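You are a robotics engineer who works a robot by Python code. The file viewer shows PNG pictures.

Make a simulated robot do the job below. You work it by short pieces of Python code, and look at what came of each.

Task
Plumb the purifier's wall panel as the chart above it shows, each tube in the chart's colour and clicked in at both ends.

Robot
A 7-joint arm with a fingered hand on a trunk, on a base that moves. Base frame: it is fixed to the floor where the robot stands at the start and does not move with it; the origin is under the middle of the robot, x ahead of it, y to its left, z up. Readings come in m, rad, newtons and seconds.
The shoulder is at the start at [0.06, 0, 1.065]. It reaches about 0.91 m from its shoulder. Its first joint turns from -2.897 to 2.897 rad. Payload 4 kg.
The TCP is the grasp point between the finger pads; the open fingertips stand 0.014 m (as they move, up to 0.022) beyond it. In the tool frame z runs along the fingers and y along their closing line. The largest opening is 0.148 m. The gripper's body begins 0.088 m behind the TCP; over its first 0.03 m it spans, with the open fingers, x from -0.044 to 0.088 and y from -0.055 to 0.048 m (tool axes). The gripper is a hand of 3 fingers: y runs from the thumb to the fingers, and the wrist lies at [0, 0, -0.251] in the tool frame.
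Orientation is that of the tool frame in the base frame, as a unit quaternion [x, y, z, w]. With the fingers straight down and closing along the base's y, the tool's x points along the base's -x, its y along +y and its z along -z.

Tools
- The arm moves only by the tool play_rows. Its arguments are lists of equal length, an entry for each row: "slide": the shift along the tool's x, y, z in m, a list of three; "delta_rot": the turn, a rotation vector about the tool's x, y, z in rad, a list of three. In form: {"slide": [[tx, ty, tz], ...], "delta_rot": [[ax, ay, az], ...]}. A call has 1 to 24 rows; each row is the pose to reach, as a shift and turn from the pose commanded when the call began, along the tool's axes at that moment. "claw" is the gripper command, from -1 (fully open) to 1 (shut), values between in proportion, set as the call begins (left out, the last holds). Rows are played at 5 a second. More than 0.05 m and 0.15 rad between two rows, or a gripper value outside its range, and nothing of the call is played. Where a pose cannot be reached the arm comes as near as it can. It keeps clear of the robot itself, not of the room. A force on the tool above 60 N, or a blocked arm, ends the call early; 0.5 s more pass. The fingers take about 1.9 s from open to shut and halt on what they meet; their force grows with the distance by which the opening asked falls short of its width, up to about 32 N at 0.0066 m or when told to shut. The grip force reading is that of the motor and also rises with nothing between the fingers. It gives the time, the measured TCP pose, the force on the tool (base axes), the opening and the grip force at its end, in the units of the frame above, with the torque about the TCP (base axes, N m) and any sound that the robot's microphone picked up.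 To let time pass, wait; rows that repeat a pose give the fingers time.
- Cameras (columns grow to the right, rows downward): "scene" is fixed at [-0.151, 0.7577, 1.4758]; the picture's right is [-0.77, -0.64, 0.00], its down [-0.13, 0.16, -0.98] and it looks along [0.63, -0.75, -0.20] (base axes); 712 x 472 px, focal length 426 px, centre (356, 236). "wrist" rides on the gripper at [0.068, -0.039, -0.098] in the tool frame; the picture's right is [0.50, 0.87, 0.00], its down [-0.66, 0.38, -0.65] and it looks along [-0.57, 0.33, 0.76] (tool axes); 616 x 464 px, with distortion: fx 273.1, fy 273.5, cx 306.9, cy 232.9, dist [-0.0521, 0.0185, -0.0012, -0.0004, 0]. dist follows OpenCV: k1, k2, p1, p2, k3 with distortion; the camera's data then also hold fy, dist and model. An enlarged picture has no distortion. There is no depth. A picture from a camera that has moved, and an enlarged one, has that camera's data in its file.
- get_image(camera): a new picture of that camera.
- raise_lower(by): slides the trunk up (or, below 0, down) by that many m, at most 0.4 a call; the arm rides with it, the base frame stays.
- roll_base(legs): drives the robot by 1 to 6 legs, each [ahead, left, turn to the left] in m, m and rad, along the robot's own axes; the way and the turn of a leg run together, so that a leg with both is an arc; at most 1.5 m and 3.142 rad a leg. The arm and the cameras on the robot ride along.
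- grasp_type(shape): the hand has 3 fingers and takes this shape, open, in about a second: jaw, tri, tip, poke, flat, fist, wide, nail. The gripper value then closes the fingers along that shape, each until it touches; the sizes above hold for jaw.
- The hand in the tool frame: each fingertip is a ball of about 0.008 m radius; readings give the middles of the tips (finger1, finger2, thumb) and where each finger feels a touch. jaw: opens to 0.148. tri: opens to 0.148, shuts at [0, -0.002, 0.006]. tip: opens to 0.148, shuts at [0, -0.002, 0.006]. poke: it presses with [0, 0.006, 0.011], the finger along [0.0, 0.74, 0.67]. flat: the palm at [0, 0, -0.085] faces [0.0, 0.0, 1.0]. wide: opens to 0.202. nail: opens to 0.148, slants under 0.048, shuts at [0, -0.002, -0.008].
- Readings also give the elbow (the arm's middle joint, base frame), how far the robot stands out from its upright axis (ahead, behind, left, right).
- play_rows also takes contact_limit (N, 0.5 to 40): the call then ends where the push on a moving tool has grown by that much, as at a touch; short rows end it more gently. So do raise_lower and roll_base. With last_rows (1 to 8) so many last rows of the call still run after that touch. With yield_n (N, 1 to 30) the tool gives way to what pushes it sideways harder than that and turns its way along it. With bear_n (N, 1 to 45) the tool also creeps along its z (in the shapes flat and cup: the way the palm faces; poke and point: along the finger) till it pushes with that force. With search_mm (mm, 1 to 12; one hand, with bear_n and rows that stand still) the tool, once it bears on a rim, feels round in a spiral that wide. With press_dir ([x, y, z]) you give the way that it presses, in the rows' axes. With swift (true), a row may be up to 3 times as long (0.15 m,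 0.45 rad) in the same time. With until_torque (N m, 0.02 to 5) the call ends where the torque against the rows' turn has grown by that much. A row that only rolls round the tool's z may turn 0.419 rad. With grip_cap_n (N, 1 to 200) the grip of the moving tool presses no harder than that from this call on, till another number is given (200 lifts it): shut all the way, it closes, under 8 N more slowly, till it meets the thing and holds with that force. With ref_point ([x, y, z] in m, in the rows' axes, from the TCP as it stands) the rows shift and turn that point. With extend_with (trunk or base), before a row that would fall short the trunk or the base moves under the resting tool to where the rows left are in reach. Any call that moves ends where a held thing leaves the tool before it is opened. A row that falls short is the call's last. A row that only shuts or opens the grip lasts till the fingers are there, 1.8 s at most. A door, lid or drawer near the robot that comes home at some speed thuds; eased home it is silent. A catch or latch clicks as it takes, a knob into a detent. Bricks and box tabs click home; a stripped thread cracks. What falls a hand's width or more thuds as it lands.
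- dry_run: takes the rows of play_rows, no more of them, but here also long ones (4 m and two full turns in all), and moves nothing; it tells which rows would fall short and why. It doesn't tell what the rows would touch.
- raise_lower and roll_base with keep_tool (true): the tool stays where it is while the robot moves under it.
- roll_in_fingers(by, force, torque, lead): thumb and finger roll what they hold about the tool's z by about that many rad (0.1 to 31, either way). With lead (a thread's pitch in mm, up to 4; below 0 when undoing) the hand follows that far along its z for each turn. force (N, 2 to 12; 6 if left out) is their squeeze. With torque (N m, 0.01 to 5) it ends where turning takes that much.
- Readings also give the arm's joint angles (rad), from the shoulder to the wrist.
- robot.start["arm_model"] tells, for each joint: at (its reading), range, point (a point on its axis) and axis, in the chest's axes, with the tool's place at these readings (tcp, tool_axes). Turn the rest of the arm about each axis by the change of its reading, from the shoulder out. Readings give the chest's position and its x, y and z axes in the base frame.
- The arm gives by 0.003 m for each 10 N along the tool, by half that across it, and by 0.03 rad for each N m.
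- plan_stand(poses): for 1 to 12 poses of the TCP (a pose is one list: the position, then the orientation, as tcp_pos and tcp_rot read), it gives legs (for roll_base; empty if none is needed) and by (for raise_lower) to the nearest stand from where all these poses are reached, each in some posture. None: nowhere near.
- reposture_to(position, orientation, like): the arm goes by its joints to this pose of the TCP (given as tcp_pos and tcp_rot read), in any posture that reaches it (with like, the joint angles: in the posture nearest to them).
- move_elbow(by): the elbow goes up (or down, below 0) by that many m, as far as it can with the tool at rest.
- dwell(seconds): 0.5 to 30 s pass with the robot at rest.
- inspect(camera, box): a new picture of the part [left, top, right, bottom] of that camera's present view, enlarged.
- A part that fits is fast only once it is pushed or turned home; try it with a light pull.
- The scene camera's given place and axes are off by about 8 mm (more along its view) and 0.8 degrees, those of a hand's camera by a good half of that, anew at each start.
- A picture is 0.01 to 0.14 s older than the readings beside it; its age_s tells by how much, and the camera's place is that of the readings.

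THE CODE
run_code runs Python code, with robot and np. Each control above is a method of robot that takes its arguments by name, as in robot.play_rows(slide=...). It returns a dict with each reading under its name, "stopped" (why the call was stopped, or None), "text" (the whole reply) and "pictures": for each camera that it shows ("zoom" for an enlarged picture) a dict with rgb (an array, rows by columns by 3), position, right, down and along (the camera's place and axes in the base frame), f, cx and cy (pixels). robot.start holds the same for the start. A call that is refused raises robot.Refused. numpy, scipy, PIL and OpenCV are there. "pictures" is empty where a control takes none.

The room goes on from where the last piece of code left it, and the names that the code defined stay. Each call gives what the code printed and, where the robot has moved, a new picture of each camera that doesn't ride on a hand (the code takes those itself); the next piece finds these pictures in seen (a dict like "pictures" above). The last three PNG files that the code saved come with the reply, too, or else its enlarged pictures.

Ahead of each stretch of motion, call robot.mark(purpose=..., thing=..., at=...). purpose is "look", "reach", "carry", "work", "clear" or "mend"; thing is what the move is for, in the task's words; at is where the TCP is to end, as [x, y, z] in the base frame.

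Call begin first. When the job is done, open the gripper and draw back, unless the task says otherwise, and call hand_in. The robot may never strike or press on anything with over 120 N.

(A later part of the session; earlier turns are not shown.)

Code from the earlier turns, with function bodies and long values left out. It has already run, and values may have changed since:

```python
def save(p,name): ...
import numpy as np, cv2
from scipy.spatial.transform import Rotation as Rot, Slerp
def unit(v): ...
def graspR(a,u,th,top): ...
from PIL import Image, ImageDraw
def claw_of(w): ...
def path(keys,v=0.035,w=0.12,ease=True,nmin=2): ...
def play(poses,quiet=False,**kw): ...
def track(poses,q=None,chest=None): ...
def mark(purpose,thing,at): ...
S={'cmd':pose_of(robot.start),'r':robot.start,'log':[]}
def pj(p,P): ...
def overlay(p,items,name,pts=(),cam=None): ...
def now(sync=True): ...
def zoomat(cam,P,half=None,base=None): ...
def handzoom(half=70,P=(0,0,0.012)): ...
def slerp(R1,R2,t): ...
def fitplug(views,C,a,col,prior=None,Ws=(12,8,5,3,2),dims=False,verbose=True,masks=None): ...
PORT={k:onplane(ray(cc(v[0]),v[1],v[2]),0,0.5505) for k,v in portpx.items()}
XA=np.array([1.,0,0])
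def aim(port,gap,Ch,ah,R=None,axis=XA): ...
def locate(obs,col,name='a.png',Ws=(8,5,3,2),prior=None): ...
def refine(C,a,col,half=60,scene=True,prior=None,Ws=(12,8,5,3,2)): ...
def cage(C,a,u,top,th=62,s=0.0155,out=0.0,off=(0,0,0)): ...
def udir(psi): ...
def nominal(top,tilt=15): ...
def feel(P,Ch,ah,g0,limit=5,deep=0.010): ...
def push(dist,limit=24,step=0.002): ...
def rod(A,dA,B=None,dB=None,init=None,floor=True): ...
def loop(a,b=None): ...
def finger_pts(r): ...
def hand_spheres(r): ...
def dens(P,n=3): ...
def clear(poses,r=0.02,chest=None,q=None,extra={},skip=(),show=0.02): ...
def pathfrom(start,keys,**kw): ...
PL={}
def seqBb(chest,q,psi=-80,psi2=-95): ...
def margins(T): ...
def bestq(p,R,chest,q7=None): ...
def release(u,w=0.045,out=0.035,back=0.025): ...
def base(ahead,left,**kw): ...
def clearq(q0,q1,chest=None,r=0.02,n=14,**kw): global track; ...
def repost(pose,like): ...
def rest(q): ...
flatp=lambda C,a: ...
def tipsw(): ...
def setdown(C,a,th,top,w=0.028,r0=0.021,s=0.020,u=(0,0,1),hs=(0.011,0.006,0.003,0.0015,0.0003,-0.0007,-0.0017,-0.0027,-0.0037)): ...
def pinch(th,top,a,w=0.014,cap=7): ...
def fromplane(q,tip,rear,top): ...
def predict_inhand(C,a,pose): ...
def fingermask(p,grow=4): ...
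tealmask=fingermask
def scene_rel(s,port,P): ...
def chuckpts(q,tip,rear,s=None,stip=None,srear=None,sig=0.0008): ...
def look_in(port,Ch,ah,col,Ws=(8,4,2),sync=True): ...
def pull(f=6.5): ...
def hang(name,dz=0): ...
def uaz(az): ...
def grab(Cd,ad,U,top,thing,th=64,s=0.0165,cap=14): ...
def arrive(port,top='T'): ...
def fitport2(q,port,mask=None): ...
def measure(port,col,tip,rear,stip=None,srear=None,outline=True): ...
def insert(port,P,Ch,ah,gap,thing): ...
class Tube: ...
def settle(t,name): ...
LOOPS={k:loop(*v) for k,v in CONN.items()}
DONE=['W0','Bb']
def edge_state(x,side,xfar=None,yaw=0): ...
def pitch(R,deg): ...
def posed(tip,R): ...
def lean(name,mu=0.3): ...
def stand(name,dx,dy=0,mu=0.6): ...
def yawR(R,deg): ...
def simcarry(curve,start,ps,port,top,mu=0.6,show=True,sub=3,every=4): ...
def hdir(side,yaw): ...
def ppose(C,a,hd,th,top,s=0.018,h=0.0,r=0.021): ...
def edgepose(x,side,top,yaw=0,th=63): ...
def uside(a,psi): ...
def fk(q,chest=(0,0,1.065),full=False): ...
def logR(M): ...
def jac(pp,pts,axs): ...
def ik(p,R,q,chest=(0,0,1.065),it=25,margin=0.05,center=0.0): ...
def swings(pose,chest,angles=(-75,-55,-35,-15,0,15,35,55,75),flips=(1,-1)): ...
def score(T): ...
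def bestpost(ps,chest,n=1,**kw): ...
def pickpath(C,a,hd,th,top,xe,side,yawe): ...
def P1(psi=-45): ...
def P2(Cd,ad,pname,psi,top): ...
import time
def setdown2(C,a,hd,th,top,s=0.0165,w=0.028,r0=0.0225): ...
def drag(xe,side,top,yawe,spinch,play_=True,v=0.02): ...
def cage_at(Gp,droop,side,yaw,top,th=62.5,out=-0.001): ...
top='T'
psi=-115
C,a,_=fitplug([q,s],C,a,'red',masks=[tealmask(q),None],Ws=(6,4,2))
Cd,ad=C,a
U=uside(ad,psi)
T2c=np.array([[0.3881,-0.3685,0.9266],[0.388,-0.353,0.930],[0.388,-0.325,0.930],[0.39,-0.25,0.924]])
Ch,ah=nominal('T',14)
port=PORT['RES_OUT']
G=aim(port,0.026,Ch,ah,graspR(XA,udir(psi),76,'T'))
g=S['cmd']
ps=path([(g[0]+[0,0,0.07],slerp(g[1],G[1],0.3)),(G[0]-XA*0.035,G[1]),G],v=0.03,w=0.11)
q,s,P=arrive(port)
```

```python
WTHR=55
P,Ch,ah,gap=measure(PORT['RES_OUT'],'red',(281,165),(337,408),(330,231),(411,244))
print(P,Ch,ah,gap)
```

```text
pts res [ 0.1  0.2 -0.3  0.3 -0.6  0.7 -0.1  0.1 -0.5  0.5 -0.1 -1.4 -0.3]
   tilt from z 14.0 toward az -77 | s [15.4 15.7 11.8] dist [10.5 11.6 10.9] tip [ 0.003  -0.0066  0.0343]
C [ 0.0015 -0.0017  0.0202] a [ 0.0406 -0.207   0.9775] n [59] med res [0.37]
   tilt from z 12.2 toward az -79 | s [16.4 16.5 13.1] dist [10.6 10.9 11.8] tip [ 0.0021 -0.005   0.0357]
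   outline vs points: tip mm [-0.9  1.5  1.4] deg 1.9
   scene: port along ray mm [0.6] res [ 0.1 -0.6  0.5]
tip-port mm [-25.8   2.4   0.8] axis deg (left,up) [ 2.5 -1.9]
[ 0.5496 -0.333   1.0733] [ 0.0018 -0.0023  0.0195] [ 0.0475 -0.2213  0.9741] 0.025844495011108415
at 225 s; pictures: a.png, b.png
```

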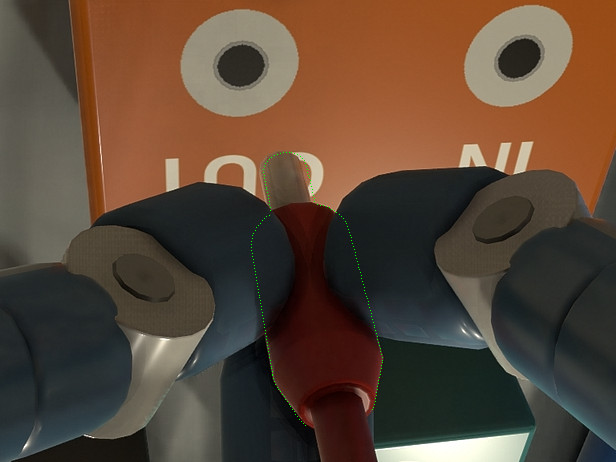

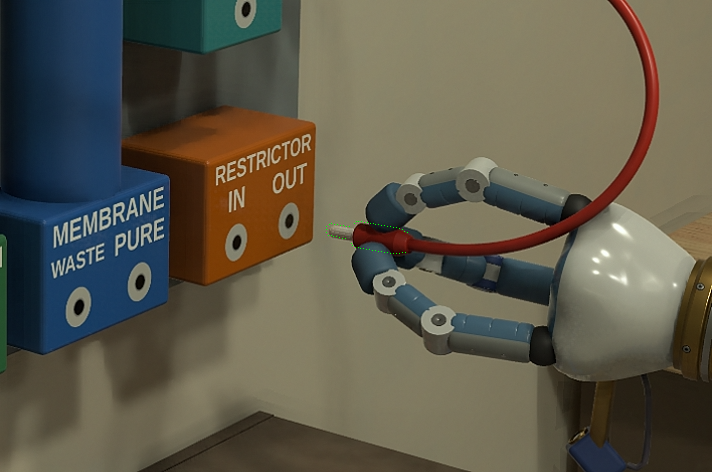

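```python
ok=insert(PORT['RES_OUT'],P,Ch,ah,gap,'push the red stem into RESTRICTOR OUT till it clicks')
```

```text
t 227.5 stop None | p [ 0.5213 -0.3336  1.073 ] dcmd mm [-1.3  1.6 -0.2] deg [ 0.11 -0.28 -0.03] | F [-4.1, 0.8, -0.4] M [0.02, -0.04, 0.04] | w 0.0104 gf 21.3 | q [-0.03, -0.162, 0.084, 1.937, -0.201, -0.353, -0.942]
    {'touch': [[0.0069, 0.0045, 0.0052], [-0.0064, 0.0026, 0.0037], [0.0013, -0.0061, 0.0066]], "joints allow a turn about the tool's z of": [6.283, -4.189]}
cam-pose [ 0.5234 -0.3335  1.0735] vs cmd mm [0.8 1.7 0.3] deg [ 0.14 -0.33 -0.12] vs read [2.1 0.1 0.5] tips [[0.0102, 0.0064, 0.0048], [-0.0097, 0.0044, 0.0051], [-0.0006, -0.0105, 0.005]]
tip-port mm [9.3 1.6 0.5] axis deg (left,up) [-0.1  0.3]
t 229.4 stop None | p [ 0.5318 -0.334   1.073 ] dcmd mm [-6.3 -0.5 -0.5] deg [-0.05 -0.06  0.23] | F [-13.5, -1.5, -1.2] M [-0.02, 0.03, -0.01] | w 0.0109 gf 20.7 | q [-0.028, -0.126, 0.084, 1.902, -0.202, -0.354, -0.942]
    {'touch': [[0.0059, 0.0048, 0.0048], [-0.0053, 0.0031, 0.0041], [0.0015, -0.0046, 0.0056]], "joints allow a turn about the tool's z of": [6.283, -4.189], 'heard': 'snap'}
t 230.7 stop None | p [ 0.5317 -0.3344  1.0733] dcmd mm [ 4.8 -0.9 -0.2] deg [-0.02  0.09 -0.06] | F [9.5, 1.2, 2.3] M [0.0, -0.04, 0.05] | w 0.0103 gf 20.4 | q [-0.026, -0.138, 0.086, 1.913, -0.197, -0.353, -0.946]
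    {'mean force': [8.72, 0.62, 2.35], 'touch': [[0.0068, 0.0029, 0.0046], [-0.0066, 0.0034, 0.0039], [0.0014, -0.0054, 0.0066]], "joints allow a turn about the tool's z of": [6.283, -4.189]}
   moved back mm 0.1
cam-pose [ 0.5312 -0.3333  1.0748] vs cmd mm [4.3 0.2 1.3] deg [0.11 0.12 0.01] vs read [-0.5  1.1  1.5] tips [[0.0111, 0.006, 0.005], [-0.0097, 0.0044, 0.0051], [0.0002, -0.0103, 0.0043]]
tip-port mm [17.1  1.9  1.7] axis deg (left,up) [-0.1  0.2]
SNAP
at 231 s; pictures: scene, a.png, b.png
```

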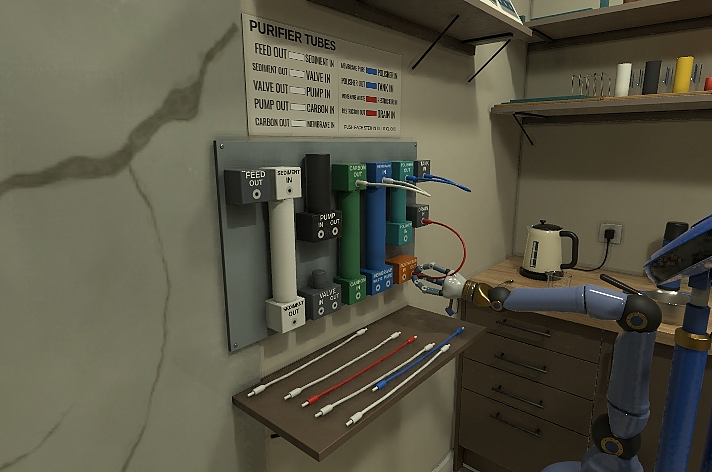

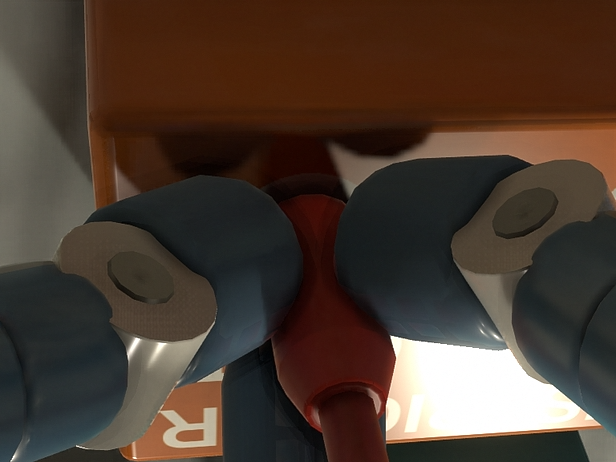

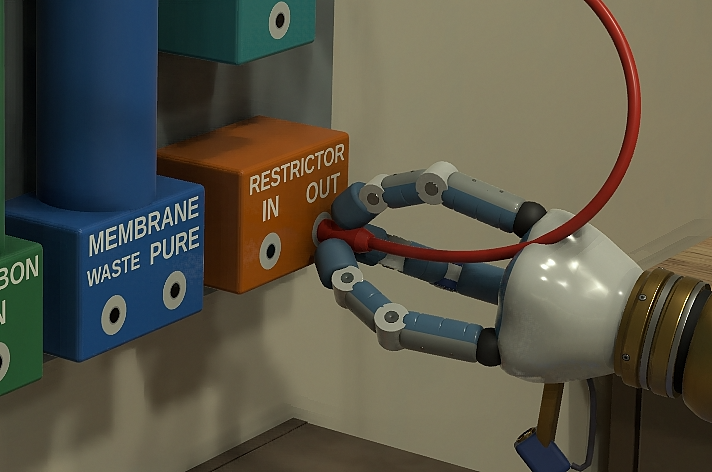

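```python
r=release(udir(-110),out=0.05,back=0.04)
DONE.append('Rb');now()
s=zoomat('scene',[0.46,-0.35,1.14],90);save(S['w'],'b.png')
def showloop(s,names,name='a.png',extra=()):
    im=Image.fromarray(s['rgb']).convert('RGB');d=ImageDraw.Draw(im)
    for Cv in [LOOPS[k] for k in names]+list(extra):
        for x,y in pj(s,Cv): d.ellipse((x-1.5,y-1.5,x+1.5,y+1.5),fill=(0,255,0))
    im.save(name)
showloop(s,['Rb']);print(np.round(LOOPS['Rb'][::2],3))
```

```text
t 232.5 stop None | p [ 0.4844 -0.381   1.0558] dcmd mm [ 0.5 -0.5 -0.6] deg [-0.05  0.17 -0.05] | F [-1.0, 0.1, -0.7] M [-0.03, -0.03, -0.01] | w 0.0455 gf 0.1 | q [-0.047, -0.278, -0.063, 2.093, -0.49, -0.428, -0.691]
    {"joints allow a turn about the tool's z of": [6.283, -4.014]}
cam-pose [ 0.485  -0.3806  1.0571] vs cmd mm [ 1.1 -0.1  0.7] deg [0.06 0.17 0.09] vs read [0.6 0.4 1.3] tips [[0.0267, 0.0149, 0.0057], [-0.0273, 0.0157, 0.0057], [0.0003, -0.0302, 0.0057]]
[[ 0.55  -0.332  1.075]
 [ 0.501 -0.333  1.071]
 [ 0.462 -0.335  1.071]
 [ 0.425 -0.342  1.082]
 [ 0.398 -0.353  1.107]
 [ 0.39  -0.366  1.142]
 [ 0.401 -0.375  1.178]
 [ 0.428 -0.381  1.205]
 [ 0.463 -0.383  1.222]
 [ 0.501 -0.384  1.231]
 [ 0.55  -0.383  1.236]]
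at 232 s; pictures: scene, b.png, a.png
```

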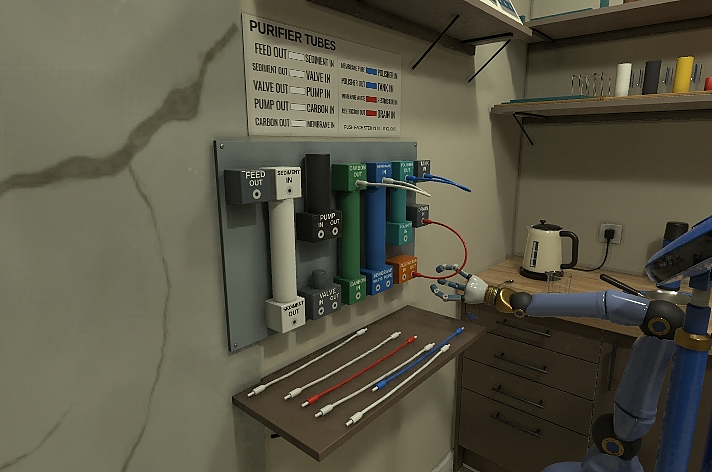

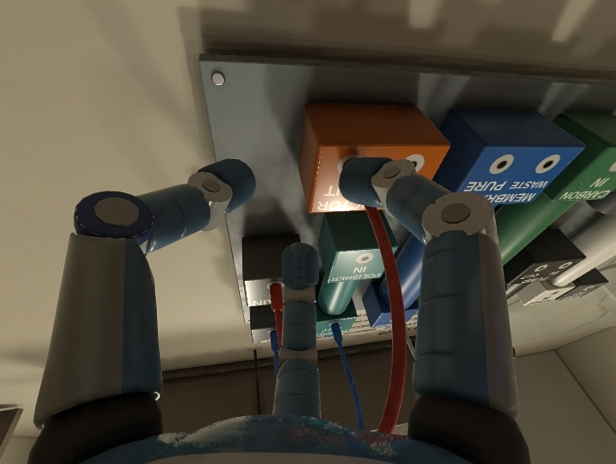

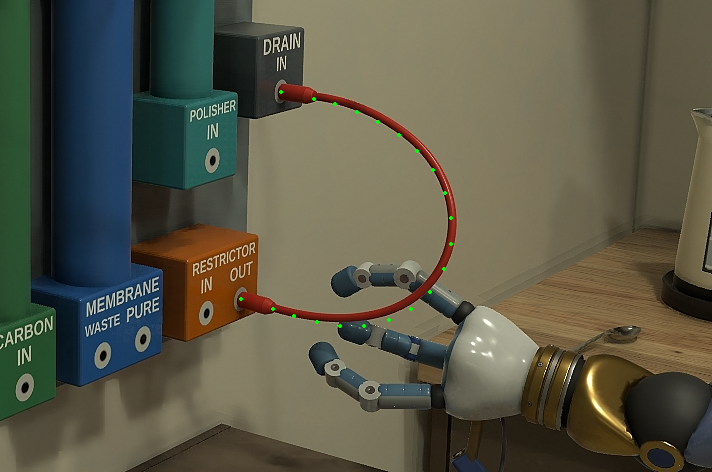

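```python
C2R,a2R=PL['T2R'];ch0=np.array(S['r']['chest position'])
def edgepose2(x,side,top,yaw=0,beta=0,th=62.5):
    C,a,_=edge_state(x,side,yaw=yaw);u=np.array([-np.sin(np.radians(beta)),0,np.cos(np.radians(beta))]);return cage(C,a,u,top,th=th,s=0.0155,out=-0.001)
for z in (0.73,0.85,0.92):
  ch=np.r_[ch0[:2],z]
  for xe,yw,be in ((0.388,5,0),(0.388,8,15),(0.375,5,15),(0.375,5,25),(0.388,5,25)):
    E=edgepose2(xe,-1,'T',yw,be);b=swings(E,ch,angles=(0,))
    if b: print(z,xe,yw,be,end='');clear([E],r=0.024,chest=ch,q=b[0][1],show=0.04)
  for yw in (10,20):
    B=ppose(C2R,a2R,hdir(-1,yw),50,'T');b=swings(B,ch,angles=(0,))
    if b: print(z,'pinch',yw,end='');clear([B],r=0.024,chest=ch,q=b[0][1],show=0.04)
```

```text
0.73 0.388 5 0  n 1 q end [-0.21  0.14  0.    1.43 -0.71  1.65 -1.47] err 0.0000 lim 0.36@j6 |q6|min 1.65 dq 0.00 | shelf -0@0 F2, Rb -15@0 wrist
0.73 0.388 8 15  n 1 q end [-0.23  0.01 -0.    1.6  -0.74  1.47 -1.23] err 0.0000 lim 0.54@j6 |q6|min 1.47 dq 0.00 | shelf 1@0 F1, Rb 21@0 wrist
0.73 0.375 5 15  n 1 q end [-0.24  0.    0.    1.61 -0.74  1.51 -1.18] err 0.0000 lim 0.50@j6 |q6|min 1.51 dq 0.00 | shelf 8@0 F2, Rb 25@0 wrist
0.73 0.375 5 25  n 1 q end [-0.25 -0.06 -0.    1.7  -0.78  1.43 -0.98] err 0.0000 lim 0.58@j6 |q6|min 1.43 dq 0.00 | shelf 5@0 F1
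0.73 0.388 5 25  n 1 q end [-0.24 -0.02 -0.    1.66 -0.78  1.42 -0.99] err 0.0000 lim 0.59@j6 |q6|min 1.42 dq 0.00 | shelf -7@0 F1, Rb 34@0 wrist
0.73 pinch 20  n 1 q end [-0.64  0.23  0.01  1.29 -0.86  1.83 -1.42] err 0.0001 lim 0.18@j6 |q6|min 1.83 dq 0.00 | shelf -1@0 F1
0.85 0.388 5 0  n 1 q end [-0.21  0.17 -0.    1.77 -0.72  1.37 -1.24] err 0.0000 lim 0.63@j6 |q6|min 1.37 dq 0.00 | shelf -0@0 F2, Rb -15@0 wrist
0.85 0.388 8 15  n 1 q end [-0.23  0.05 -0.    1.93 -0.8   1.2  -0.97] err 0.0000 lim 0.64@j4 |q6|min 1.20 dq 0.00 | shelf 1@0 F1, Rb 21@0 wrist
0.85 0.375 5 15  n 1 q end [-0.24  0.04 -0.    1.94 -0.79  1.24 -0.92] err 0.0000 lim 0.63@j4 |q6|min 1.24 dq 0.00 | shelf 8@0 F2, Rb 25@0 wrist
0.85 0.375 5 25  n 1 q end [-0.25 -0.01 -0.    2.02 -0.86  1.17 -0.7 ] err 0.0000 lim 0.55@j4 |q6|min 1.17 dq 0.00 | shelf 5@0 F1
0.85 0.388 5 25  n 1 q end [-0.25  0.03 -0.    1.98 -0.86  1.17 -0.71] err 0.0000 lim 0.59@j4 |q6|min 1.17 dq 0.00 | shelf -7@0 F1, Rb 34@0 wrist
0.85 pinch 10  n 1 q end [-0.61  0.33  0.    1.52 -0.78  1.71 -1.07] err 0.0000 lim 0.30@j6 |q6|min 1.71 dq 0.00 | shelf -1@0 F1
0.85 pinch 20  n 1 q end [-0.64  0.24  0.    1.65 -0.82  1.58 -1.14] err 0.0000 lim 0.43@j6 |q6|min 1.58 dq 0.00 | shelf -1@0 F1
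0.92 0.388 5 0  n 1 q end [-0.22  0.24 -0.    1.9  -0.76  1.22 -1.09] err 0.0000 lim 0.66@j4 |q6|min 1.22 dq 0.00 | shelf -0@0 F2, Rb -15@0 wrist
0.92 0.388 8 15  n 1 q end [-0.23  0.14 -0.01  2.06 -0.87  1.06 -0.79] err 0.0000 lim 0.51@j4 |q6|min 1.06 dq 0.00 | shelf 1@0 F1, Rb 21@0 wrist
0.92 0.375 5 15  n 1 q end [-0.24  0.13 -0.01  2.07 -0.86  1.1  -0.75] err 0.0000 lim 0.50@j4 |q6|min 1.10 dq 0.00 | shelf 8@0 F2, Rb 25@0 wrist
0.92 0.375 5 25  n 1 q end [-0.26  0.09 -0.01  2.15 -0.95  1.03 -0.5 ] err 0.0000 lim 0.42@j4 |q6|min 1.03 dq 0.00 | shelf 5@0 F1
0.92 0.388 5 25  n 1 q end [-0.25  0.12 -0.01  2.1  -0.95  1.03 -0.51] err 0.0000 lim 0.46@j4 |q6|min 1.03 dq 0.00 | shelf -7@0 F1, Rb 34@0 wrist
0.92 pinch 10  n 1 q end [-0.61  0.39  0.    1.66 -0.77  1.56 -0.93] err 0.0000 lim 0.44@j6 |q6|min 1.56 dq 0.00 | shelf -1@0 F1
0.92 pinch 20  n 1 q end [-0.64  0.31 -0.    1.78 -0.83  1.44 -1.  ] err 0.0000 lim 0.57@j6 |q6|min 1.44 dq 0.00 | shelf -1@0 F1
at 232 s; pictures: none, as the robot has not moved
```

```python
def plugpose(Cp,h,p,psi,top,th=76):
    R=yawR(pitch(graspR(XA,udir(psi),th,top),p),h);return np.array(Cp,float)-R@nominal(top,90-th)[0],R
def simcarry2(curve,start,ps,port,top,mu=0.45,sub=3,every=2,obst=(),tilt=15):
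    Ch,ah=nominal(top,tilt);t=Tube(curve,mu=mu);t.follow([start],Ch,ah)
    fin=[aim(PORT[port],g,Ch,ah,ps[-1][1]) for g in (0.012,0,-0.016)];al=[start]+ps+fin;tr=[];dm={k:(9,0) for k in obst}
    for i,(a_,b_) in enumerate(zip(al[:-1],al[1:])):
        for k in np.arange(1,sub+1)/sub:
            p=a_[0]*(1-k)+b_[0]*k;R=slerp(a_[1],b_[1],k);t.step(p+R@(Ch-ah*0.03),-R@ah,it=1)
            for o in obst:
                d=np.linalg.norm(dens(t.curve())[:,None]-dens(obst[o])[None],axis=2).min()
                if d<dm[o][0]:dm[o]=(round(d,3),i)
        tr.append(t.P[-1].copy())
    settle(t,port);C,a=t.plug()
    print('   mu',mu,'tip',np.round(np.array(tr)[::every],2).tolist(),'rest C',np.round(C,3),'a',np.round(a,2),dm)
    return t
T1c=np.array([[0.353,0.2,0.9266],[0.356,0.0,0.924],[0.362,-0.15,0.924],[0.365,-0.24,0.9266]]);T1c=dens(T1c,8)
T3c=dens(np.array([[0.419,0.22,0.9266],[0.41,0.0,0.924],[0.404,-0.15,0.924],[0.402,-0.218,0.9266]]),8)
E=edgepose2(0.38,-1,'T',3,15);curve=edge_state(0.38,-1,xfar=0.388)[2]
Ch,ah=nominal('T',14);G=aim(PORT['POL_IN'],0.026,Ch,ah,graspR(XA,udir(25),76,'T'))
cands={'over':[(E[0]+[0.005,-0.05,0.08],E[1]),plugpose((0.42,-0.58,1.17),-75,-5,-15,'T'),plugpose((0.44,-0.50,1.27),-55,10,-10,'T'),plugpose((0.50,-0.33,1.26),-35,10,10,'T'),plugpose((0.50,-0.29,1.20),-10,0,22,'T'),G],
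'front':[(E[0]+[0.005,-0.05,0.08],E[1]),plugpose((0.41,-0.58,1.13),-80,-5,-15,'T'),plugpose((0.35,-0.45,1.17),-70,10,-10,'T'),plugpose((0.38,-0.29,1.17),-55,15,10,'T'),plugpose((0.48,-0.29,1.19),-25,5,22,'T'),G]}
ch=np.r_[ch0[:2],0.88]
for k,keys in cands.items():
    ps=pathfrom(E,keys,v=0.036,w=0.125);print(k,end='')
    for sc,an,q in bestpost([E]+ps,ch,n=2): print(round(sc,2),an,end='');clear(ps,r=0.012,chest=ch,q=q,show=0.04)
    for mu in (0.3,0.5): simcarry2(curve,E,ps,'POL_IN','T',mu=mu,obst={'Rb':LOOPS['Rb'],'T1':T1c,'T3':T3c})
```

```text
over0.5 0  n 23 q end [-0.39 -0.14  0.11  1.72  1.95 -0.63  0.83] err 0.0000 lim 0.52@j5 |q6|min 0.63 dq 0.14 | shelf 11@0 F1, Bb 10@17 cam, Rb -2@2 wrist
0.5 0  n 23 q end [-0.39 -0.14  0.11  1.72 -1.19  0.63 -2.31] err 0.0000 lim 0.55@j6 |q6|min 0.63 dq 0.14 | shelf 11@0 F1, Bb 10@17 cam, Rb -2@2 wrist
   mu 0.3 tip [[0.29, -0.3, 0.66], [0.31, -0.34, 0.7], [0.32, -0.36, 0.75], [0.32, -0.38, 0.8], [0.33, -0.39, 0.85], [0.33, -0.38, 0.89], [0.33, -0.34, 0.91], [0.33, -0.29, 0.91], [0.33, -0.26, 0.9], [0.33, -0.25, 0.88], [0.33, -0.27, 0.86], [0.33, -0.29, 0.86], [0.33, -0.29, 0.87]] rest C [ 0.327 -0.288  0.883] a [-0.33 -0.   -0.94] {'Rb': (np.float64(0.016), 12), 'T1': (np.float64(0.035), 18), 'T3': (np.float64(0.076), 18)}
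   mu 0.5 tip [[0.29, -0.3, 0.66], [0.31, -0.34, 0.7], [0.32, -0.36, 0.75], [0.32, -0.38, 0.8], [0.33, -0.39, 0.85], [0.33, -0.39, 0.89], [0.33, -0.34, 0.91], [0.33, -0.3, 0.91], [0.33, -0.26, 0.9], [0.33, -0.25, 0.88], [0.33, -0.27, 0.86], [0.33, -0.29, 0.86], [0.33, -0.29, 0.87]] rest C [ 0.327 -0.288  0.883] a [-0.33 -0.   -0.95] {'Rb': (np.float64(0.017), 12), 'T1': (np.float64(0.036), 18), 'T3': (np.float64(0.077), 18)}
front0.45 35  n 24 q end [ 0.55 -0.25  0.86  1.72 -0.84  0.46 -2.52] err 0.0001 lim 0.48@j7 |q6|min 0.46 dq 0.16 | shelf 12@0 F1, Bb 22@23 cam, Rb -4@5 body
0.27 35  n 24 q end [-2.59  0.25 -2.28  1.72 -0.84  0.46 -2.52] err 0.0001 lim 0.27@j1 |q6|min 0.46 dq 0.16 | shelf 12@0 F1, Bb 22@23 cam, Rb -4@5 body
   mu 0.3 tip [[0.29, -0.3, 0.66], [0.31, -0.34, 0.7], [0.32, -0.37, 0.75], [0.32, -0.38, 0.79], [0.33, -0.35, 0.8], [0.31, -0.29, 0.81], [0.29, -0.24, 0.81], [0.29, -0.19, 0.81], [0.31, -0.19, 0.82], [0.32, -0.21, 0.83], [0.32, -0.25, 0.85], [0.33, -0.28, 0.85], [0.33, -0.29, 0.86], [0.32, -0.29, 0.87]] rest C [ 0.327 -0.288  0.883] a [-0.33 -0.   -0.94] {'Rb': (np.float64(0.043), 12), 'T1': (np.float64(0.037), 19), 'T3': (np.float64(0.077), 19)}
   mu 0.5 tip [[0.29, -0.3, 0.66], [0.31, -0.34, 0.7], [0.32, -0.37, 0.75], [0.32, -0.38, 0.79], [0.33, -0.35, 0.8], [0.31, -0.29, 0.81], [0.29, -0.24, 0.81], [0.29, -0.19, 0.81], [0.31, -0.19, 0.82], [0.32, -0.21, 0.83], [0.32, -0.25, 0.85], [0.33, -0.28, 0.85], [0.33, -0.29, 0.86], [0.32, -0.29, 0.87]] rest C [ 0.327 -0.288  0.883] a [-0.33 -0.   -0.95] {'Rb': (np.float64(0.043), 12), 'T1': (np.float64(0.037), 19), 'T3': (np.float64(0.077), 19)}
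at 232 s; pictures: none, as the robot has not moved
```

```python
src=open('lib9.py').read().replace("gD=np.cumsum(gP","uu=P-P0;E+=s.c*0.5*(uu**2).sum();gP=gP+s.c*uu\n                gD=np.cumsum(gP").replace("s.n=24;","s.c=0.002;s.n=24;")
exec(src)
def simcarry2(curve,start,ps,port,top,mu=0.45,sub=3,every=2,obst=(),tilt=15):
    Ch,ah=nominal(top,tilt);t=Tube(curve,mu=mu);A0=curve[0];d0=t.d[0].copy();p,R=start;A1=p+R@(Ch-ah*0.03);d1=-R@ah
    t.c=1.0
    for k in (0,0,0,0.3,0.6,1,1): t.step(A0*(1-k)+A1*k,unit(d0*(1-k)+d1*k),it=1)
    t.c=0.004
    fin=[aim(PORT[port],g,Ch,ah,ps[-1][1]) for g in (0.012,0,-0.016)];al=[start]+ps+fin;tr=[];dm={k:(9,0) for k in obst}
    for i,(a_,b_) in enumerate(zip(al[:-1],al[1:])):
        for k in np.arange(1,sub+1)/sub:
            p=a_[0]*(1-k)+b_[0]*k;R=slerp(a_[1],b_[1],k);t.step(p+R@(Ch-ah*0.03),-R@ah,it=1)
            for o in obst:
                d=float(np.linalg.norm(dens(t.curve())[:,None]-dens(obst[o])[None],axis=2).min())
                if d<dm[o][0]:dm[o]=(round(d,3),i)
        tr.append(t.P[-1].copy())
    settle(t,port);C,a=t.plug()
    print('   mu',mu,'tip',np.round(np.array(tr)[::every],2).tolist(),'rest C',np.round(C,3),'a',np.round(a,2),dm)
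    return t
for k,keys in cands.items():
    ps=pathfrom(E,keys,v=0.036,w=0.125);print(k)
    for mu in (0.3,0.5): simcarry2(curve,E,ps,'POL_IN','T',mu=mu,obst={'Rb':LOOPS['Rb'],'T1':T1c,'T3':T3c})
```

```text
over
   mu 0.3 tip [[0.39, -0.1, 0.93], [0.38, -0.14, 0.92], [0.38, -0.17, 0.92], [0.37, -0.21, 0.92], [0.37, -0.25, 0.92], [0.36, -0.28, 0.92], [0.36, -0.29, 0.92], [0.36, -0.29, 0.92], [0.35, -0.29, 0.92], [0.35, -0.29, 0.92], [0.35, -0.29, 0.92], [0.35, -0.29, 0.92], [0.35, -0.29, 0.92]] rest C [ 0.344 -0.286  0.934] a [ 0.31  0.03 -0.95] {'Rb': (0.017, 12), 'T1': (0.006, 7), 'T3': (0.017, 0)}
   mu 0.5 tip [[0.39, -0.1, 0.93], [0.38, -0.14, 0.92], [0.38, -0.17, 0.92], [0.38, -0.21, 0.92], [0.37, -0.25, 0.92], [0.37, -0.28, 0.92], [0.37, -0.28, 0.92], [0.36, -0.28, 0.92], [0.36, -0.28, 0.92], [0.36, -0.28, 0.92], [0.36, -0.28, 0.92], [0.36, -0.28, 0.92], [0.36, -0.28, 0.92]] rest C [ 0.356 -0.284  0.933] a [ 0.39  0.04 -0.92] {'Rb': (0.015, 12), 'T1': (0.011, 7), 'T3': (0.017, 0)}
front
   mu 0.3 tip [[0.39, -0.1, 0.93], [0.38, -0.14, 0.92], [0.38, -0.18, 0.92], [0.37, -0.2, 0.92], [0.37, -0.17, 0.92], [0.37, -0.12, 0.92], [0.36, -0.06, 0.92], [0.35, -0.0, 0.92], [0.35, 0.0, 0.92], [0.32, -0.21, 0.84], [0.32, -0.25, 0.85], [0.33, -0.28, 0.85], [0.33, -0.29, 0.86], [0.32, -0.29, 0.87]] rest C [ 0.327 -0.288  0.883] a [-0.33 -0.   -0.94] {'Rb': (0.043, 12), 'T1': (0.001, 11), 'T3': (0.017, 0)}
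   mu 0.5 tip [[0.39, -0.1, 0.93], [0.38, -0.14, 0.92], [0.38, -0.18, 0.92], [0.38, -0.2, 0.92], [0.38, -0.18, 0.92], [0.38, -0.14, 0.92], [0.39, -0.11, 0.92], [0.4, -0.1, 0.92], [0.4, -0.1, 0.92], [0.4, -0.09, 0.92], [0.4, -0.09, 0.92], [0.39, -0.09, 0.92], [0.39, -0.1, 0.92], [0.39, -0.1, 0.92]] rest C [ 0.387 -0.111  0.931] a [ 0.04  0.76 -0.65] {'Rb': (0.043, 12), 'T1': (0.011, 14), 'T3': (0.013, 22)}
at 232 s; pictures: none, as the robot has not moved
```

```python
G=aim(PORT['POL_IN'],0.026,Ch,ah,graspR(XA,udir(5),76,'T'))
cands={'a':[(E[0]+[0.01,-0.08,0.05],E[1]),plugpose((0.47,-0.69,1.05),-72,-15,-15,'T'),plugpose((0.51,-0.63,1.24),-65,0,-25,'T'),plugpose((0.47,-0.47,1.27),-50,10,-30,'T'),plugpose((0.50,-0.33,1.255),-30,10,-15,'T'),plugpose((0.50,-0.29,1.20),-8,0,2,'T'),G],
'b':[(E[0]+[0.01,-0.08,0.05],E[1]),plugpose((0.47,-0.69,1.05),-72,-15,-15,'T'),plugpose((0.52,-0.62,1.26),-65,5,-25,'T'),plugpose((0.49,-0.45,1.275),-50,10,-35,'T'),plugpose((0.51,-0.31,1.25),-20,10,-15,'T'),plugpose((0.50,-0.288,1.20),-3,0,2,'T'),G]}
for k,keys in cands.items():
    ps=pathfrom(E,keys,v=0.038,w=0.125);print(k,end='')
    for sc,an,q in bestpost([E]+ps,ch,n=2): print(round(sc,2),an,end='');clear(ps,r=0.012,chest=ch,q=q,show=0.04)
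    for mu in (0.3,0.5): t=simcarry2(curve,E,ps,'POL_IN','T',mu=mu,obst={'Rb':LOOPS['Rb'],'T1':T1c,'T3':T3c})
```

```text
a0.5 0  n 26 q end [-0.45 -0.17  0.01  1.73 -1.06  0.54 -2.11] err 0.0000 lim 0.62@j4 |q6|min 0.54 dq 0.16 | shelf 13@0 F1, Bb 12@12 wrist, Rb -2@1 wrist
0.5 0  n 26 q end [-0.45 -0.17  0.01  1.73  2.08 -0.54  1.03] err 0.0000 lim 0.53@j5 |q6|min 0.54 dq 0.16 | shelf 13@0 F1, Bb 12@12 wrist, Rb -2@1 wrist
   mu 0.3 tip [[0.39, -0.11, 0.93], [0.38, -0.17, 0.92], [0.37, -0.23, 0.92], [0.38, -0.28, 0.92], [0.38, -0.32, 0.92], [0.39, -0.36, 0.92], [0.39, -0.37, 0.92], [0.39, -0.37, 0.92], [0.39, -0.37, 0.92], [0.39, -0.37, 0.92], [0.39, -0.37, 0.92], [0.39, -0.37, 0.92], [0.39, -0.37, 0.92], [0.39, -0.37, 0.92], [0.39, -0.38, 0.92]] rest C [ 0.379 -0.368  0.931] a [ 0.36 -0.58 -0.73] {'Rb': (0.003, 15), 'T1': (0.011, 4), 'T3': (0.017, 0)}
   mu 0.5 tip [[0.39, -0.11, 0.93], [0.38, -0.17, 0.92], [0.38, -0.23, 0.92], [0.38, -0.28, 0.92], [0.39, -0.32, 0.92], [0.39, -0.35, 0.92], [0.4, -0.37, 0.92], [0.4, -0.37, 0.92], [0.4, -0.37, 0.92], [0.4, -0.37, 0.92], [0.4, -0.37, 0.92], [0.4, -0.37, 0.92], [0.4, -0.37, 0.92], [0.39, -0.37, 0.92], [0.39, -0.37, 0.92]] rest C [ 0.388 -0.364  0.931] a [ 0.42 -0.55 -0.72] {'Rb': (0.002, 15), 'T1': (0.016, 4), 'T3': (0.017, 0)}
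b0.5 0  n 26 q end [-0.48 -0.17 -0.02  1.73 -1.07  0.54 -2.1 ] err 0.0000 lim 0.62@j4 |q6|min 0.54 dq 0.19 | shelf 14@0 F1, Bb 5@12 wrist, Rb -2@1 wrist
0.5 0  n 26 q end [-0.48 -0.17 -0.02  1.73  2.07 -0.54  1.04] err 0.0000 lim 0.53@j5 |q6|min 0.54 dq 0.19 | shelf 14@0 F1, Bb 5@12 wrist, Rb -2@1 wrist
   mu 0.3 tip [[0.39, -0.11, 0.93], [0.38, -0.17, 0.92], [0.37, -0.23, 0.92], [0.38, -0.28, 0.92], [0.38, -0.32, 0.92], [0.39, -0.36, 0.92], [0.41, -0.39, 0.92], [0.4, -0.38, 0.92], [0.4, -0.38, 0.92], [0.4, -0.38, 0.92], [0.4, -0.38, 0.92], [0.4, -0.38, 0.92], [0.4, -0.38, 0.92], [0.4, -0.38, 0.92], [0.39, -0.39, 0.92]] rest C [ 0.388 -0.378  0.93 ] a [ 0.38 -0.61 -0.7 ] {'Rb': (0.003, 16), 'T1': (0.012, 4), 'T3': (0.017, 0)}
   mu 0.5 tip [[0.39, -0.11, 0.93], [0.38, -0.17, 0.92], [0.38, -0.23, 0.92], [0.38, -0.28, 0.92], [0.39, -0.32, 0.92], [0.4, -0.36, 0.92], [0.41, -0.39, 0.92], [0.41, -0.39, 0.92], [0.41, -0.38, 0.92], [0.41, -0.38, 0.92], [0.41, -0.38, 0.92], [0.41, -0.38, 0.92], [0.4, -0.38, 0.92], [0.4, -0.39, 0.92], [0.4, -0.39, 0.92]] rest C [ 0.397 -0.377  0.93 ] a [ 0.43 -0.59 -0.68] {'Rb': (0.003, 16), 'T1': (0.016, 4), 'T3': (0.017, 0)}
at 232 s; pictures: none, as the robot has not moved
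```

```python
t0=time.time()
E=edgepose2(0.385,-1,'T',4,15);curve=edge_state(0.385,-1,xfar=0.388)[2];clear([E],r=0.024,chest=ch,q=swings(E,ch,angles=(0,))[0][1],show=0.04)
k1=(E[0]+[0.012,-0.075,0.03],yawR(E[1],10))
cands={'c':[k1,plugpose((0.48,-0.66,1.03),-66,-18,-18,'T'),plugpose((0.52,-0.58,1.24),-62,5,-30,'T'),plugpose((0.485,-0.45,1.27),-50,12,-35,'T'),plugpose((0.505,-0.31,1.26),-28,12,-18,'T'),plugpose((0.50,-0.288,1.20),-6,0,2,'T'),G],
'd':[k1,plugpose((0.48,-0.66,1.03),-66,-18,-18,'T'),plugpose((0.52,-0.57,1.24),-64,8,-30,'T'),plugpose((0.49,-0.44,1.29),-55,20,-35,'T'),plugpose((0.515,-0.32,1.29),-35,20,-25,'T'),plugpose((0.505,-0.288,1.20),-8,0,0,'T'),G]}
for k,keys in cands.items():
    ps=pathfrom(E,keys,v=0.042,w=0.135);print(k,end='')
    for sc,an,q in bestpost([E]+ps,ch,n=1): print(round(sc,2),an,end='');clear(ps,r=0.012,chest=ch,q=q,show=0.04)
    for mu in (0.3,0.5): t=simcarry2(curve,E,ps,'POL_IN','T',mu=mu,obst={'Rb':LOOPS['Rb'],'T1':T1c,'T3':T3c})
print(time.time()-t0)
```

```text
n 1 q end [-0.23  0.11 -0.    1.95 -0.81  1.19 -0.85] err 0.0000 lim 0.61@j4 |q6|min 1.19 dq 0.00 | shelf -3@0 F1, Rb 13@0 wrist
c0.5 0  n 23 q end [-0.46 -0.17 -0.    1.73 -1.07  0.54 -2.11] err 0.0000 lim 0.60@j4 |q6|min 0.54 dq 0.19 | shelf 18@0 F1, Bb 21@14 palm, Rb 0@14 F1
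   mu 0.3 tip [[0.39, -0.11, 0.93], [0.37, -0.18, 0.92], [0.36, -0.24, 0.92], [0.37, -0.28, 0.92], [0.37, -0.3, 0.92], [0.38, -0.33, 0.92], [0.38, -0.33, 0.92], [0.38, -0.33, 0.92], [0.38, -0.33, 0.92], [0.38, -0.33, 0.92], [0.38, -0.33, 0.92], [0.38, -0.33, 0.92], [0.38, -0.33, 0.92]] rest C [ 0.369 -0.325  0.932] a [ 0.42 -0.34 -0.84] {'Rb': (0.004, 13), 'T1': (0.003, 3), 'T3': (0.017, 0)}
   mu 0.5 tip [[0.39, -0.11, 0.93], [0.38, -0.18, 0.92], [0.37, -0.24, 0.92], [0.38, -0.27, 0.92], [0.38, -0.3, 0.92], [0.39, -0.33, 0.92], [0.39, -0.33, 0.92], [0.39, -0.33, 0.92], [0.39, -0.33, 0.92], [0.39, -0.33, 0.92], [0.39, -0.33, 0.92], [0.39, -0.33, 0.92], [0.39, -0.33, 0.92]] rest C [ 0.379 -0.323  0.932] a [ 0.48 -0.31 -0.82] {'Rb': (0.004, 13), 'T1': (0.01, 4), 'T3': (0.017, 0)}
d0.49 15  n 24 q end [-1.58 -0.3  -0.86  1.73 -1.42  0.81 -1.96] err 0.0000 lim 0.60@j4 |q6|min 0.81 dq 0.16 | shelf 18@0 F1, blocks 37@12 F2, Bb 18@14 T, Rb 0@8 wrist
   mu 0.3 tip [[0.39, -0.11, 0.93], [0.37, -0.18, 0.92], [0.36, -0.24, 0.92], [0.37, -0.27, 0.92], [0.37, -0.29, 0.92], [0.38, -0.32, 0.92], [0.39, -0.32, 0.92], [0.39, -0.32, 0.92], [0.39, -0.32, 0.92], [0.39, -0.32, 0.92], [0.38, -0.32, 0.92], [0.38, -0.32, 0.92], [0.38, -0.32, 0.92], [0.38, -0.32, 0.92]] rest C [ 0.375 -0.32   0.932] a [ 0.46 -0.29 -0.84] {'Rb': (0.003, 13), 'T1': (0.003, 3), 'T3': (0.017, 0)}
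   mu 0.5 tip [[0.39, -0.11, 0.93], [0.38, -0.18, 0.92], [0.37, -0.24, 0.92], [0.38, -0.27, 0.92], [0.38, -0.29, 0.92], [0.39, -0.32, 0.92], [0.39, -0.32, 0.92], [0.39, -0.32, 0.92], [0.39, -0.32, 0.92], [0.39, -0.32, 0.92], [0.39, -0.32, 0.92], [0.39, -0.32, 0.92], [0.39, -0.32, 0.92], [0.39, -0.32, 0.92]] rest C [ 0.382 -0.317  0.932] a [ 0.51 -0.26 -0.82] {'Rb': (0.002, 13), 'T1': (0.01, 4), 'T3': (0.017, 0)}
16.511000871658325
at 232 s; pictures: none, as the robot has not moved
```

```python
E=edgepose2(0.379,-1,'T',3,15);curve=edge_state(0.379,-1,xfar=0.388)[2];clear([E],r=0.024,chest=ch,q=swings(E,ch,angles=(0,))[0][1],show=0.04)
k1=(E[0]+[0.004,-0.11,0.018],E[1])
cands={'e':[k1,plugpose((0.46,-0.74,0.98),-88,-25,-18,'T'),plugpose((0.53,-0.58,1.24),-62,5,-30,'T'),plugpose((0.48,-0.45,1.28),-50,12,-35,'T'),plugpose((0.505,-0.31,1.265),-28,12,-18,'T'),plugpose((0.50,-0.288,1.20),-6,0,2,'T'),G],
'f':[k1,plugpose((0.48,-0.72,0.98),-92,-25,-18,'T'),plugpose((0.53,-0.57,1.21),-60,0,-25,'T'),plugpose((0.46,-0.45,1.275),-45,10,-35,'T'),plugpose((0.49,-0.31,1.26),-25,10,-18,'T'),plugpose((0.495,-0.288,1.20),-6,0,2,'T'),G]}
for k,keys in cands.items():
    ps=pathfrom(E,keys,v=0.042,w=0.135);print(k,end='')
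    for sc,an,q in bestpost([E]+ps,ch,n=1): print(round(sc,2),an,end='');clear(ps,r=0.012,chest=ch,q=q,show=0.04)
    for mu in (0.3,0.5): t=simcarry2(curve,E,ps,'POL_IN','T',mu=mu,obst={'Rb':LOOPS['Rb'],'T1':T1c,'T3':T3c})
```

```text
n 1 q end [-0.24  0.1  -0.    1.96 -0.8   1.2  -0.84] err 0.0000 lim 0.60@j4 |q6|min 1.20 dq 0.00 | shelf 1@0 F1, Rb 16@0 wrist
e0.5 0  n 25 q end [-0.51 -0.17 -0.05  1.73 -1.08  0.55 -2.1 ] err 0.0000 lim 0.60@j4 |q6|min 0.55 dq 0.19 | shelf 15@0 F1, Bb 13@16 palm, Rb -1@9 wrist
   mu 0.3 tip [[0.39, -0.11, 0.93], [0.38, -0.2, 0.92], [0.38, -0.27, 0.92], [0.39, -0.31, 0.92], [0.39, -0.31, 0.92], [0.39, -0.32, 0.92], [0.4, -0.33, 0.92], [0.4, -0.33, 0.92], [0.4, -0.33, 0.92], [0.39, -0.33, 0.92], [0.39, -0.33, 0.92], [0.39, -0.33, 0.92], [0.39, -0.33, 0.92], [0.39, -0.33, 0.92]] rest C [ 0.383 -0.33   0.931] a [ 0.49 -0.36 -0.8 ] {'Rb': (0.001, 15), 'T1': (0.011, 3), 'T3': (0.017, 0)}
   mu 0.5 tip [[0.39, -0.11, 0.93], [0.38, -0.2, 0.92], [0.38, -0.27, 0.92], [0.39, -0.31, 0.92], [0.39, -0.31, 0.92], [0.39, -0.31, 0.92], [0.4, -0.33, 0.92], [0.4, -0.33, 0.92], [0.4, -0.33, 0.92], [0.4, -0.33, 0.92], [0.4, -0.33, 0.92], [0.4, -0.33, 0.92], [0.4, -0.33, 0.92], [0.39, -0.33, 0.92]] rest C [ 0.387 -0.329  0.931] a [ 0.51 -0.34 -0.79] {'Rb': (0.001, 15), 'T1': (0.015, 3), 'T3': (0.017, 0)}
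f0.5 0  n 24 q end [-0.52 -0.17 -0.05  1.73 -1.08  0.55 -2.1 ] err 0.0000 lim 0.60@j4 |q6|min 0.55 dq 0.18 | shelf 15@0 F1, Bb 15@16 T, Rb -17@9 wrist
   mu 0.3 tip [[0.39, -0.11, 0.93], [0.38, -0.19, 0.92], [0.38, -0.26, 0.92], [0.39, -0.29, 0.92], [0.39, -0.29, 0.92], [0.39, -0.29, 0.92], [0.39, -0.3, 0.92], [0.39, -0.3, 0.92], [0.39, -0.3, 0.92], [0.39, -0.29, 0.92], [0.39, -0.29, 0.92], [0.39, -0.29, 0.92], [0.39, -0.3, 0.92], [0.39, -0.3, 0.92]] rest C [ 0.379 -0.294  0.932] a [ 0.52 -0.06 -0.85] {'Rb': (0.002, 14), 'T1': (0.013, 3), 'T3': (0.017, 0)}
   mu 0.5 tip [[0.39, -0.11, 0.93], [0.38, -0.19, 0.92], [0.39, -0.26, 0.92], [0.39, -0.29, 0.92], [0.39, -0.29, 0.92], [0.39, -0.29, 0.92], [0.39, -0.3, 0.92], [0.39, -0.3, 0.92], [0.39, -0.3, 0.92], [0.39, -0.3, 0.92], [0.39, -0.3, 0.92], [0.39, -0.3, 0.92], [0.39, -0.3, 0.92], [0.39, -0.3, 0.92]] rest C [ 0.381 -0.295  0.932] a [ 0.53 -0.06 -0.85] {'Rb': (0.002, 14), 'T1': (0.015, 0), 'T3': (0.017, 0)}
at 232 s; pictures: none, as the robot has not moved
```

```python
def handclear(ps,curves,r=0.012):
    H,Rr,L=hand_spheres(r);Cv=np.vstack([dens(c) for c in curves]);m=9
    for p,R in ps:
        X=p+H@R.T;m=min(m,(np.linalg.norm(X[:,None]-Cv[None],axis=2).min(1)-Rr-0.0035).min(),(0.61-X[:,0]-Rr).min())
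        ins=(X[:,1]>-0.413-Rr)&(X[:,2]>1.057-Rr)
        if ins.any(): m=min(m,(0.5505-X[ins,0]-Rr[ins]).min())
    return m
def simq(curve,start,ps,port,top,mu,obst,sub=2):
    Ch,ah=nominal(top,15);t=Tube(curve,mu=mu);A0=curve[0];d0=t.d[0].copy();p,R=start;A1=p+R@(Ch-ah*0.03);d1=-R@ah;t.c=1.0
    for k in (0,0,0.5,1): t.step(A0*(1-k)+A1*k,unit(d0*(1-k)+d1*k),it=1)
    t.c=0.004;al=[start]+ps+[aim(PORT[port],g,Ch,ah,ps[-1][1]) for g in (0.005,-0.016)];dm={k:9 for k in obst};OB={k:dens(v,2) for k,v in obst.items()};xm=9
    for a_,b_ in zip(al[:-1],al[1:]):
        for k in np.arange(1,sub+1)/sub:
            p=a_[0]*(1-k)+b_[0]*k;R=slerp(a_[1],b_[1],k);t.step(p+R@(Ch-ah*0.03),-R@ah,it=1);cv=dens(t.curve(),2)
            for o in obst: dm[o]=min(dm[o],float(np.linalg.norm(cv[:,None]-OB[o][None],axis=2).min()))
    return t.P[-1].copy(),t.d[-1].copy(),dm
def mk(x): return pathfrom(E,[k1]+[plugpose(r[:3],r[3],r[4],r[5],'T') for r in x]+[G],v=0.042,w=0.135)
def cost(x,full=False):
    ps=mk(x);hc=handclear(ps[4:],[LOOPS[k] for k in DONE])
    c=max(0,0.014-hc)*100+len(ps)*0.02
    if hc<0.002 and not full: return c+5,None
    tip,d,dm=simq(curve,E,ps,'POL_IN','T',0.36,{'Rb':LOOPS['Rb'],'T1':T1c})
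    c+=max(0,0.41-tip[0])*25+max(0,abs(tip[1]+0.29)-0.02)*10+max(0,0.012-dm['Rb'])*70+max(0,0.013-dm['T1'])*50
    return c,(len(ps),round(hc,3),np.round(tip,3),np.round(d,2),{k:round(v,3) for k,v in dm.items()})
X=[np.array([[0.45,-0.73,0.96,-105,-25,-18],[0.48,-0.64,1.12,-48,-5,-20],[0.42,-0.47,1.26,-30,10,-25],[0.43,-0.29,1.25,-15,10,-10]]),
   np.array([[0.45,-0.73,0.96,-105,-25,-18],[0.46,-0.64,1.08,-48,-5,-20],[0.32,-0.45,1.16,-35,5,-20],[0.34,-0.28,1.18,-25,5,-5]]),
   np.array([[0.47,-0.73,0.96,-110,-25,-18],[0.52,-0.66,1.15,-50,-5,-20],[0.46,-0.47,1.28,-30,10,-30],[0.47,-0.29,1.26,-15,10,-10]])]
t0=time.time()
for x in X: print(cost(x,True),time.time()-t0)
```

```text
(np.float64(0.9152631138424332), (25, np.float64(0.023), array([ 0.393, -0.288,  0.919]), array([ 0.5 ,  0.  , -0.86]), {'Rb': 0.054, 'T1': 0.015})) 2.463444709777832
(np.float64(1.5375384306361748), (26, np.float64(0.035), array([ 0.386, -0.232,  0.919]), array([ 0.41,  0.37, -0.83]), {'Rb': 0.069, 'T1': 0.012})) 5.001222610473633
(np.float64(1.1296245052377634), (26, np.float64(0.011), array([ 0.401, -0.322,  0.919]), array([ 0.52, -0.22, -0.83]), {'Rb': 0.028, 'T1': 0.015})) 7.423723220825195
at 232 s; pictures: none, as the robot has not moved
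```

```python
xb=np.array([[0.455,-0.73,0.96,-106,-25,-18],[0.49,-0.645,1.13,-48,-5,-20],[0.435,-0.47,1.265,-30,10,-25],[0.45,-0.29,1.25,-15,10,-10]]);psb=mk(xb);print(cost(xb,True))
for mu in (0.22,0.55): print(mu,simq(curve,E,psb,'POL_IN','T',mu,{'Rb':LOOPS['Rb'],'T1':T1c}))
def pick2(C,a,hd,th,top,E,side,xe):
    B=ppose(C,a,hd,th,top);ye=-0.432 if side<0 else 0.287
    return [B]+pathfrom(B,[(B[0]+[0,side*0.005,0.006],B[1]),(np.array([xe+0.2*(B[0][0]-xe),ye-side*0.01,0.948]),slerp(B[1],E[1],0.5)),(E[0]+[0,-side*0.003,0.035],E[1]),(E[0]+[0,0,0.006],E[1])],v=0.02)+[E]
for z in (0.82,0.88):
    ch=np.r_[ch0[:2],z];dz=z-ch0[2]
    Bpre=ppose(C2R,a2R,hdir(-1,12),50,'T',h=0.02);st=S['cmd']
    W1=(np.array([0.36,-0.42,1.0]),slerp(st[1],Bpre[1],0.45))
    print(np.degrees(Rot.from_matrix(Bpre[1]@st[1].T).magnitude()))
    a1=path([(st[0]+[-0.06,-0.03,-0.02],slerp(st[1],Bpre[1],0.1)),W1,(Bpre[0]+[-0.02,0,0.04],Bpre[1]),Bpre]);q1=clear(a1,r=0.028,show=0.04)
    # trunk with the tool kept
    q2=q1
    for zz in np.linspace(ch0[2],z,6): q2=ik(*Bpre,q2,np.r_[ch0[:2],zz])[0]
    al=pick2(C2R,a2R,hdir(-1,12),50,'T',E,-1,0.379)+psb+[aim(PORT['POL_IN'],g,Ch,ah,G[1]) for g in (0.005,-0.016)]
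    clear(al,r=0.013,chest=ch,q=q2,show=0.04);print(z,score(track(al,q2,ch)))
```

```text
(np.float64(0.8194739531903037), (25, np.float64(0.018), array([ 0.397, -0.296,  0.919]), array([ 0.52, -0.06, -0.85]), {'Rb': 0.047, 'T1': 0.015}))
0.22 (array([ 0.3229, -0.2883,  0.8746]), array([-0.3085, -0.    , -0.9512]), {'Rb': 0.047416351515602854, 'T1': 0.011839306217199785})
0.55 (array([ 0.3968, -0.2977,  0.9192]), array([ 0.5173, -0.0639, -0.8534]), {'Rb': 0.047416351515602854, 'T1': 0.015423971625520717})
117.58167720305777
  n 19 q end [-0.82  0.35 -0.3   1.08 -0.78  1.93 -1.48] err 0.0000 lim 0.06@j6 |q6|min 0.09 dq 0.27 | shelf 13@0 cam, Rb 27@0 F2
  n 40 q end [-0.85 -0.02 -0.44  1.39 -0.79  0.62 -2.44] err 0.0001 lim 0.31@j6 |q6|min 0.62 dq 0.19 | shelf -0@12 F1, blocks 3@39 T, Bb 17@32 T, Rb 8@14 wrist
0.82 0.30641781821939035
117.58167720305777
  n 19 q end [-0.82  0.35 -0.3   1.08 -0.78  1.93 -1.48] err 0.0000 lim 0.06@j6 |q6|min 0.09 dq 0.27 | shelf 13@0 cam, Rb 27@0 F2
  n 40 q end [-0.86 -0.06 -0.43  1.62 -1.07  0.51 -2.14] err 0.0001 lim 0.44@j6 |q6|min 0.51 dq 0.18 | shelf -0@12 F1, blocks 3@39 T, Bb 17@32 T, Rb 8@14 wrist
0.88 0.43290378541575375
at 232 s; pictures: none, as the robot has not moved
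```

```python
z=0.87;ch=np.r_[ch0[:2],z];q2=np.array(S['r']['joint angles'])
for zz in np.linspace(ch0[2],z,8): q2=ik(*S['cmd'],q2,np.r_[ch0[:2],zz])[0]
print(np.round(q2,2))
Bpre=ppose(C2R,a2R,hdir(-1,12),50,'T',h=0.02)
for W1 in ((np.array([0.35,-0.42,1.02]),slerp(st[1],Bpre[1],0.5)),(np.array([0.37,-0.44,1.02]),slerp(st[1],Bpre[1],0.5))):
    keysA=[(st[0]+[-0.07,-0.03,-0.005],slerp(st[1],Bpre[1],0.08)),W1,(Bpre[0]+[-0.02,0,0.04],Bpre[1]),Bpre]
    a1=path(keysA);q1=clear(a1,r=0.028,show=0.04,chest=ch,q=q2)
    al=pick2(C2R,a2R,hdir(-1,12),50,'T',E,-1,0.379)+psb+[aim(PORT['POL_IN'],g,Ch,ah,G[1]) for g in (0.005,-0.016)]
    clear(al,r=0.013,chest=ch,q=q1,show=0.04);print(z,score(track(al,q1,ch)))
print(np.round(track(a1,q2,ch)[:,:7],2))
```

```text
[ 0.03 -0.11 -0.01  2.4  -0.28 -0.88 -0.94]
  n 20 q end [-0.34  0.33  0.35  1.54 -0.87  1.75 -1.02] err 0.0000 lim 0.07@j4 |q6|min 0.09 dq 0.19 | shelf 16@0 cam, Rb 25@1 F2
  n 40 q end [-0.22 -0.05  0.17  1.58 -0.95  0.5  -2.23] err 0.0001 lim 0.30@j6 |q6|min 0.50 dq 0.19 | shelf -0@12 F1, blocks 3@39 T, Bb 17@32 T, Rb 8@14 wrist
0.87 0.2905654758351216
  n 20 q end [-0.45  0.32  0.22  1.54 -0.83  1.72 -1.05] err 0.0000 lim 0.08@j4 |q6|min 0.08 dq 0.19 | shelf 16@0 cam, Rb 26@0 F2
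  n 40 q end [-0.35 -0.05  0.05  1.58 -0.96  0.51 -2.22] err 0.0001 lim 0.33@j6 |q6|min 0.51 dq 0.19 | shelf -0@12 F1, blocks 3@39 T, Bb 17@32 T, Rb 8@14 wrist
0.87 0.3193363329566602
[[ 0.04 -0.17 -0.02  2.43 -0.32 -0.83 -0.93]
 [ 0.05 -0.3  -0.05  2.48 -0.41 -0.66 -0.9 ]
 [ 0.04 -0.4  -0.07  2.48 -0.51 -0.48 -0.87]
 [-0.   -0.47 -0.09  2.47 -0.61 -0.3  -0.83]
 [-0.08 -0.51 -0.12  2.43 -0.7  -0.11 -0.8 ]
 [-0.17 -0.53 -0.15  2.39 -0.75  0.08 -0.81]
 [-0.25 -0.54 -0.16  2.34 -0.76  0.25 -0.84]
 [-0.3  -0.52 -0.15  2.29 -0.75  0.41 -0.88]
 [-0.32 -0.49 -0.11  2.24 -0.74  0.55 -0.92]
 [-0.33 -0.44 -0.07  2.18 -0.73  0.68 -0.94]
 [-0.33 -0.39 -0.02  2.12 -0.73  0.82 -0.97]
 [-0.34 -0.32  0.02  2.05 -0.73  0.95 -0.98]
 [-0.35 -0.25  0.07  1.98 -0.74  1.08 -0.99]
 [-0.36 -0.17  0.12  1.9  -0.75  1.21 -1.01]
 [-0.37 -0.08  0.15  1.82 -0.76  1.34 -1.02]
 [-0.39  0.01  0.18  1.74 -0.78  1.46 -1.03]
 [-0.41  0.11  0.21  1.66 -0.8   1.58 -1.05]
 [-0.44  0.21  0.22  1.59 -0.82  1.69 -1.06]
 [-0.45  0.3   0.22  1.54 -0.83  1.73 -1.06]
 [-0.45  0.32  0.22  1.54 -0.83  1.72 -1.05]]
at 232 s; pictures: none, as the robot has not moved
```

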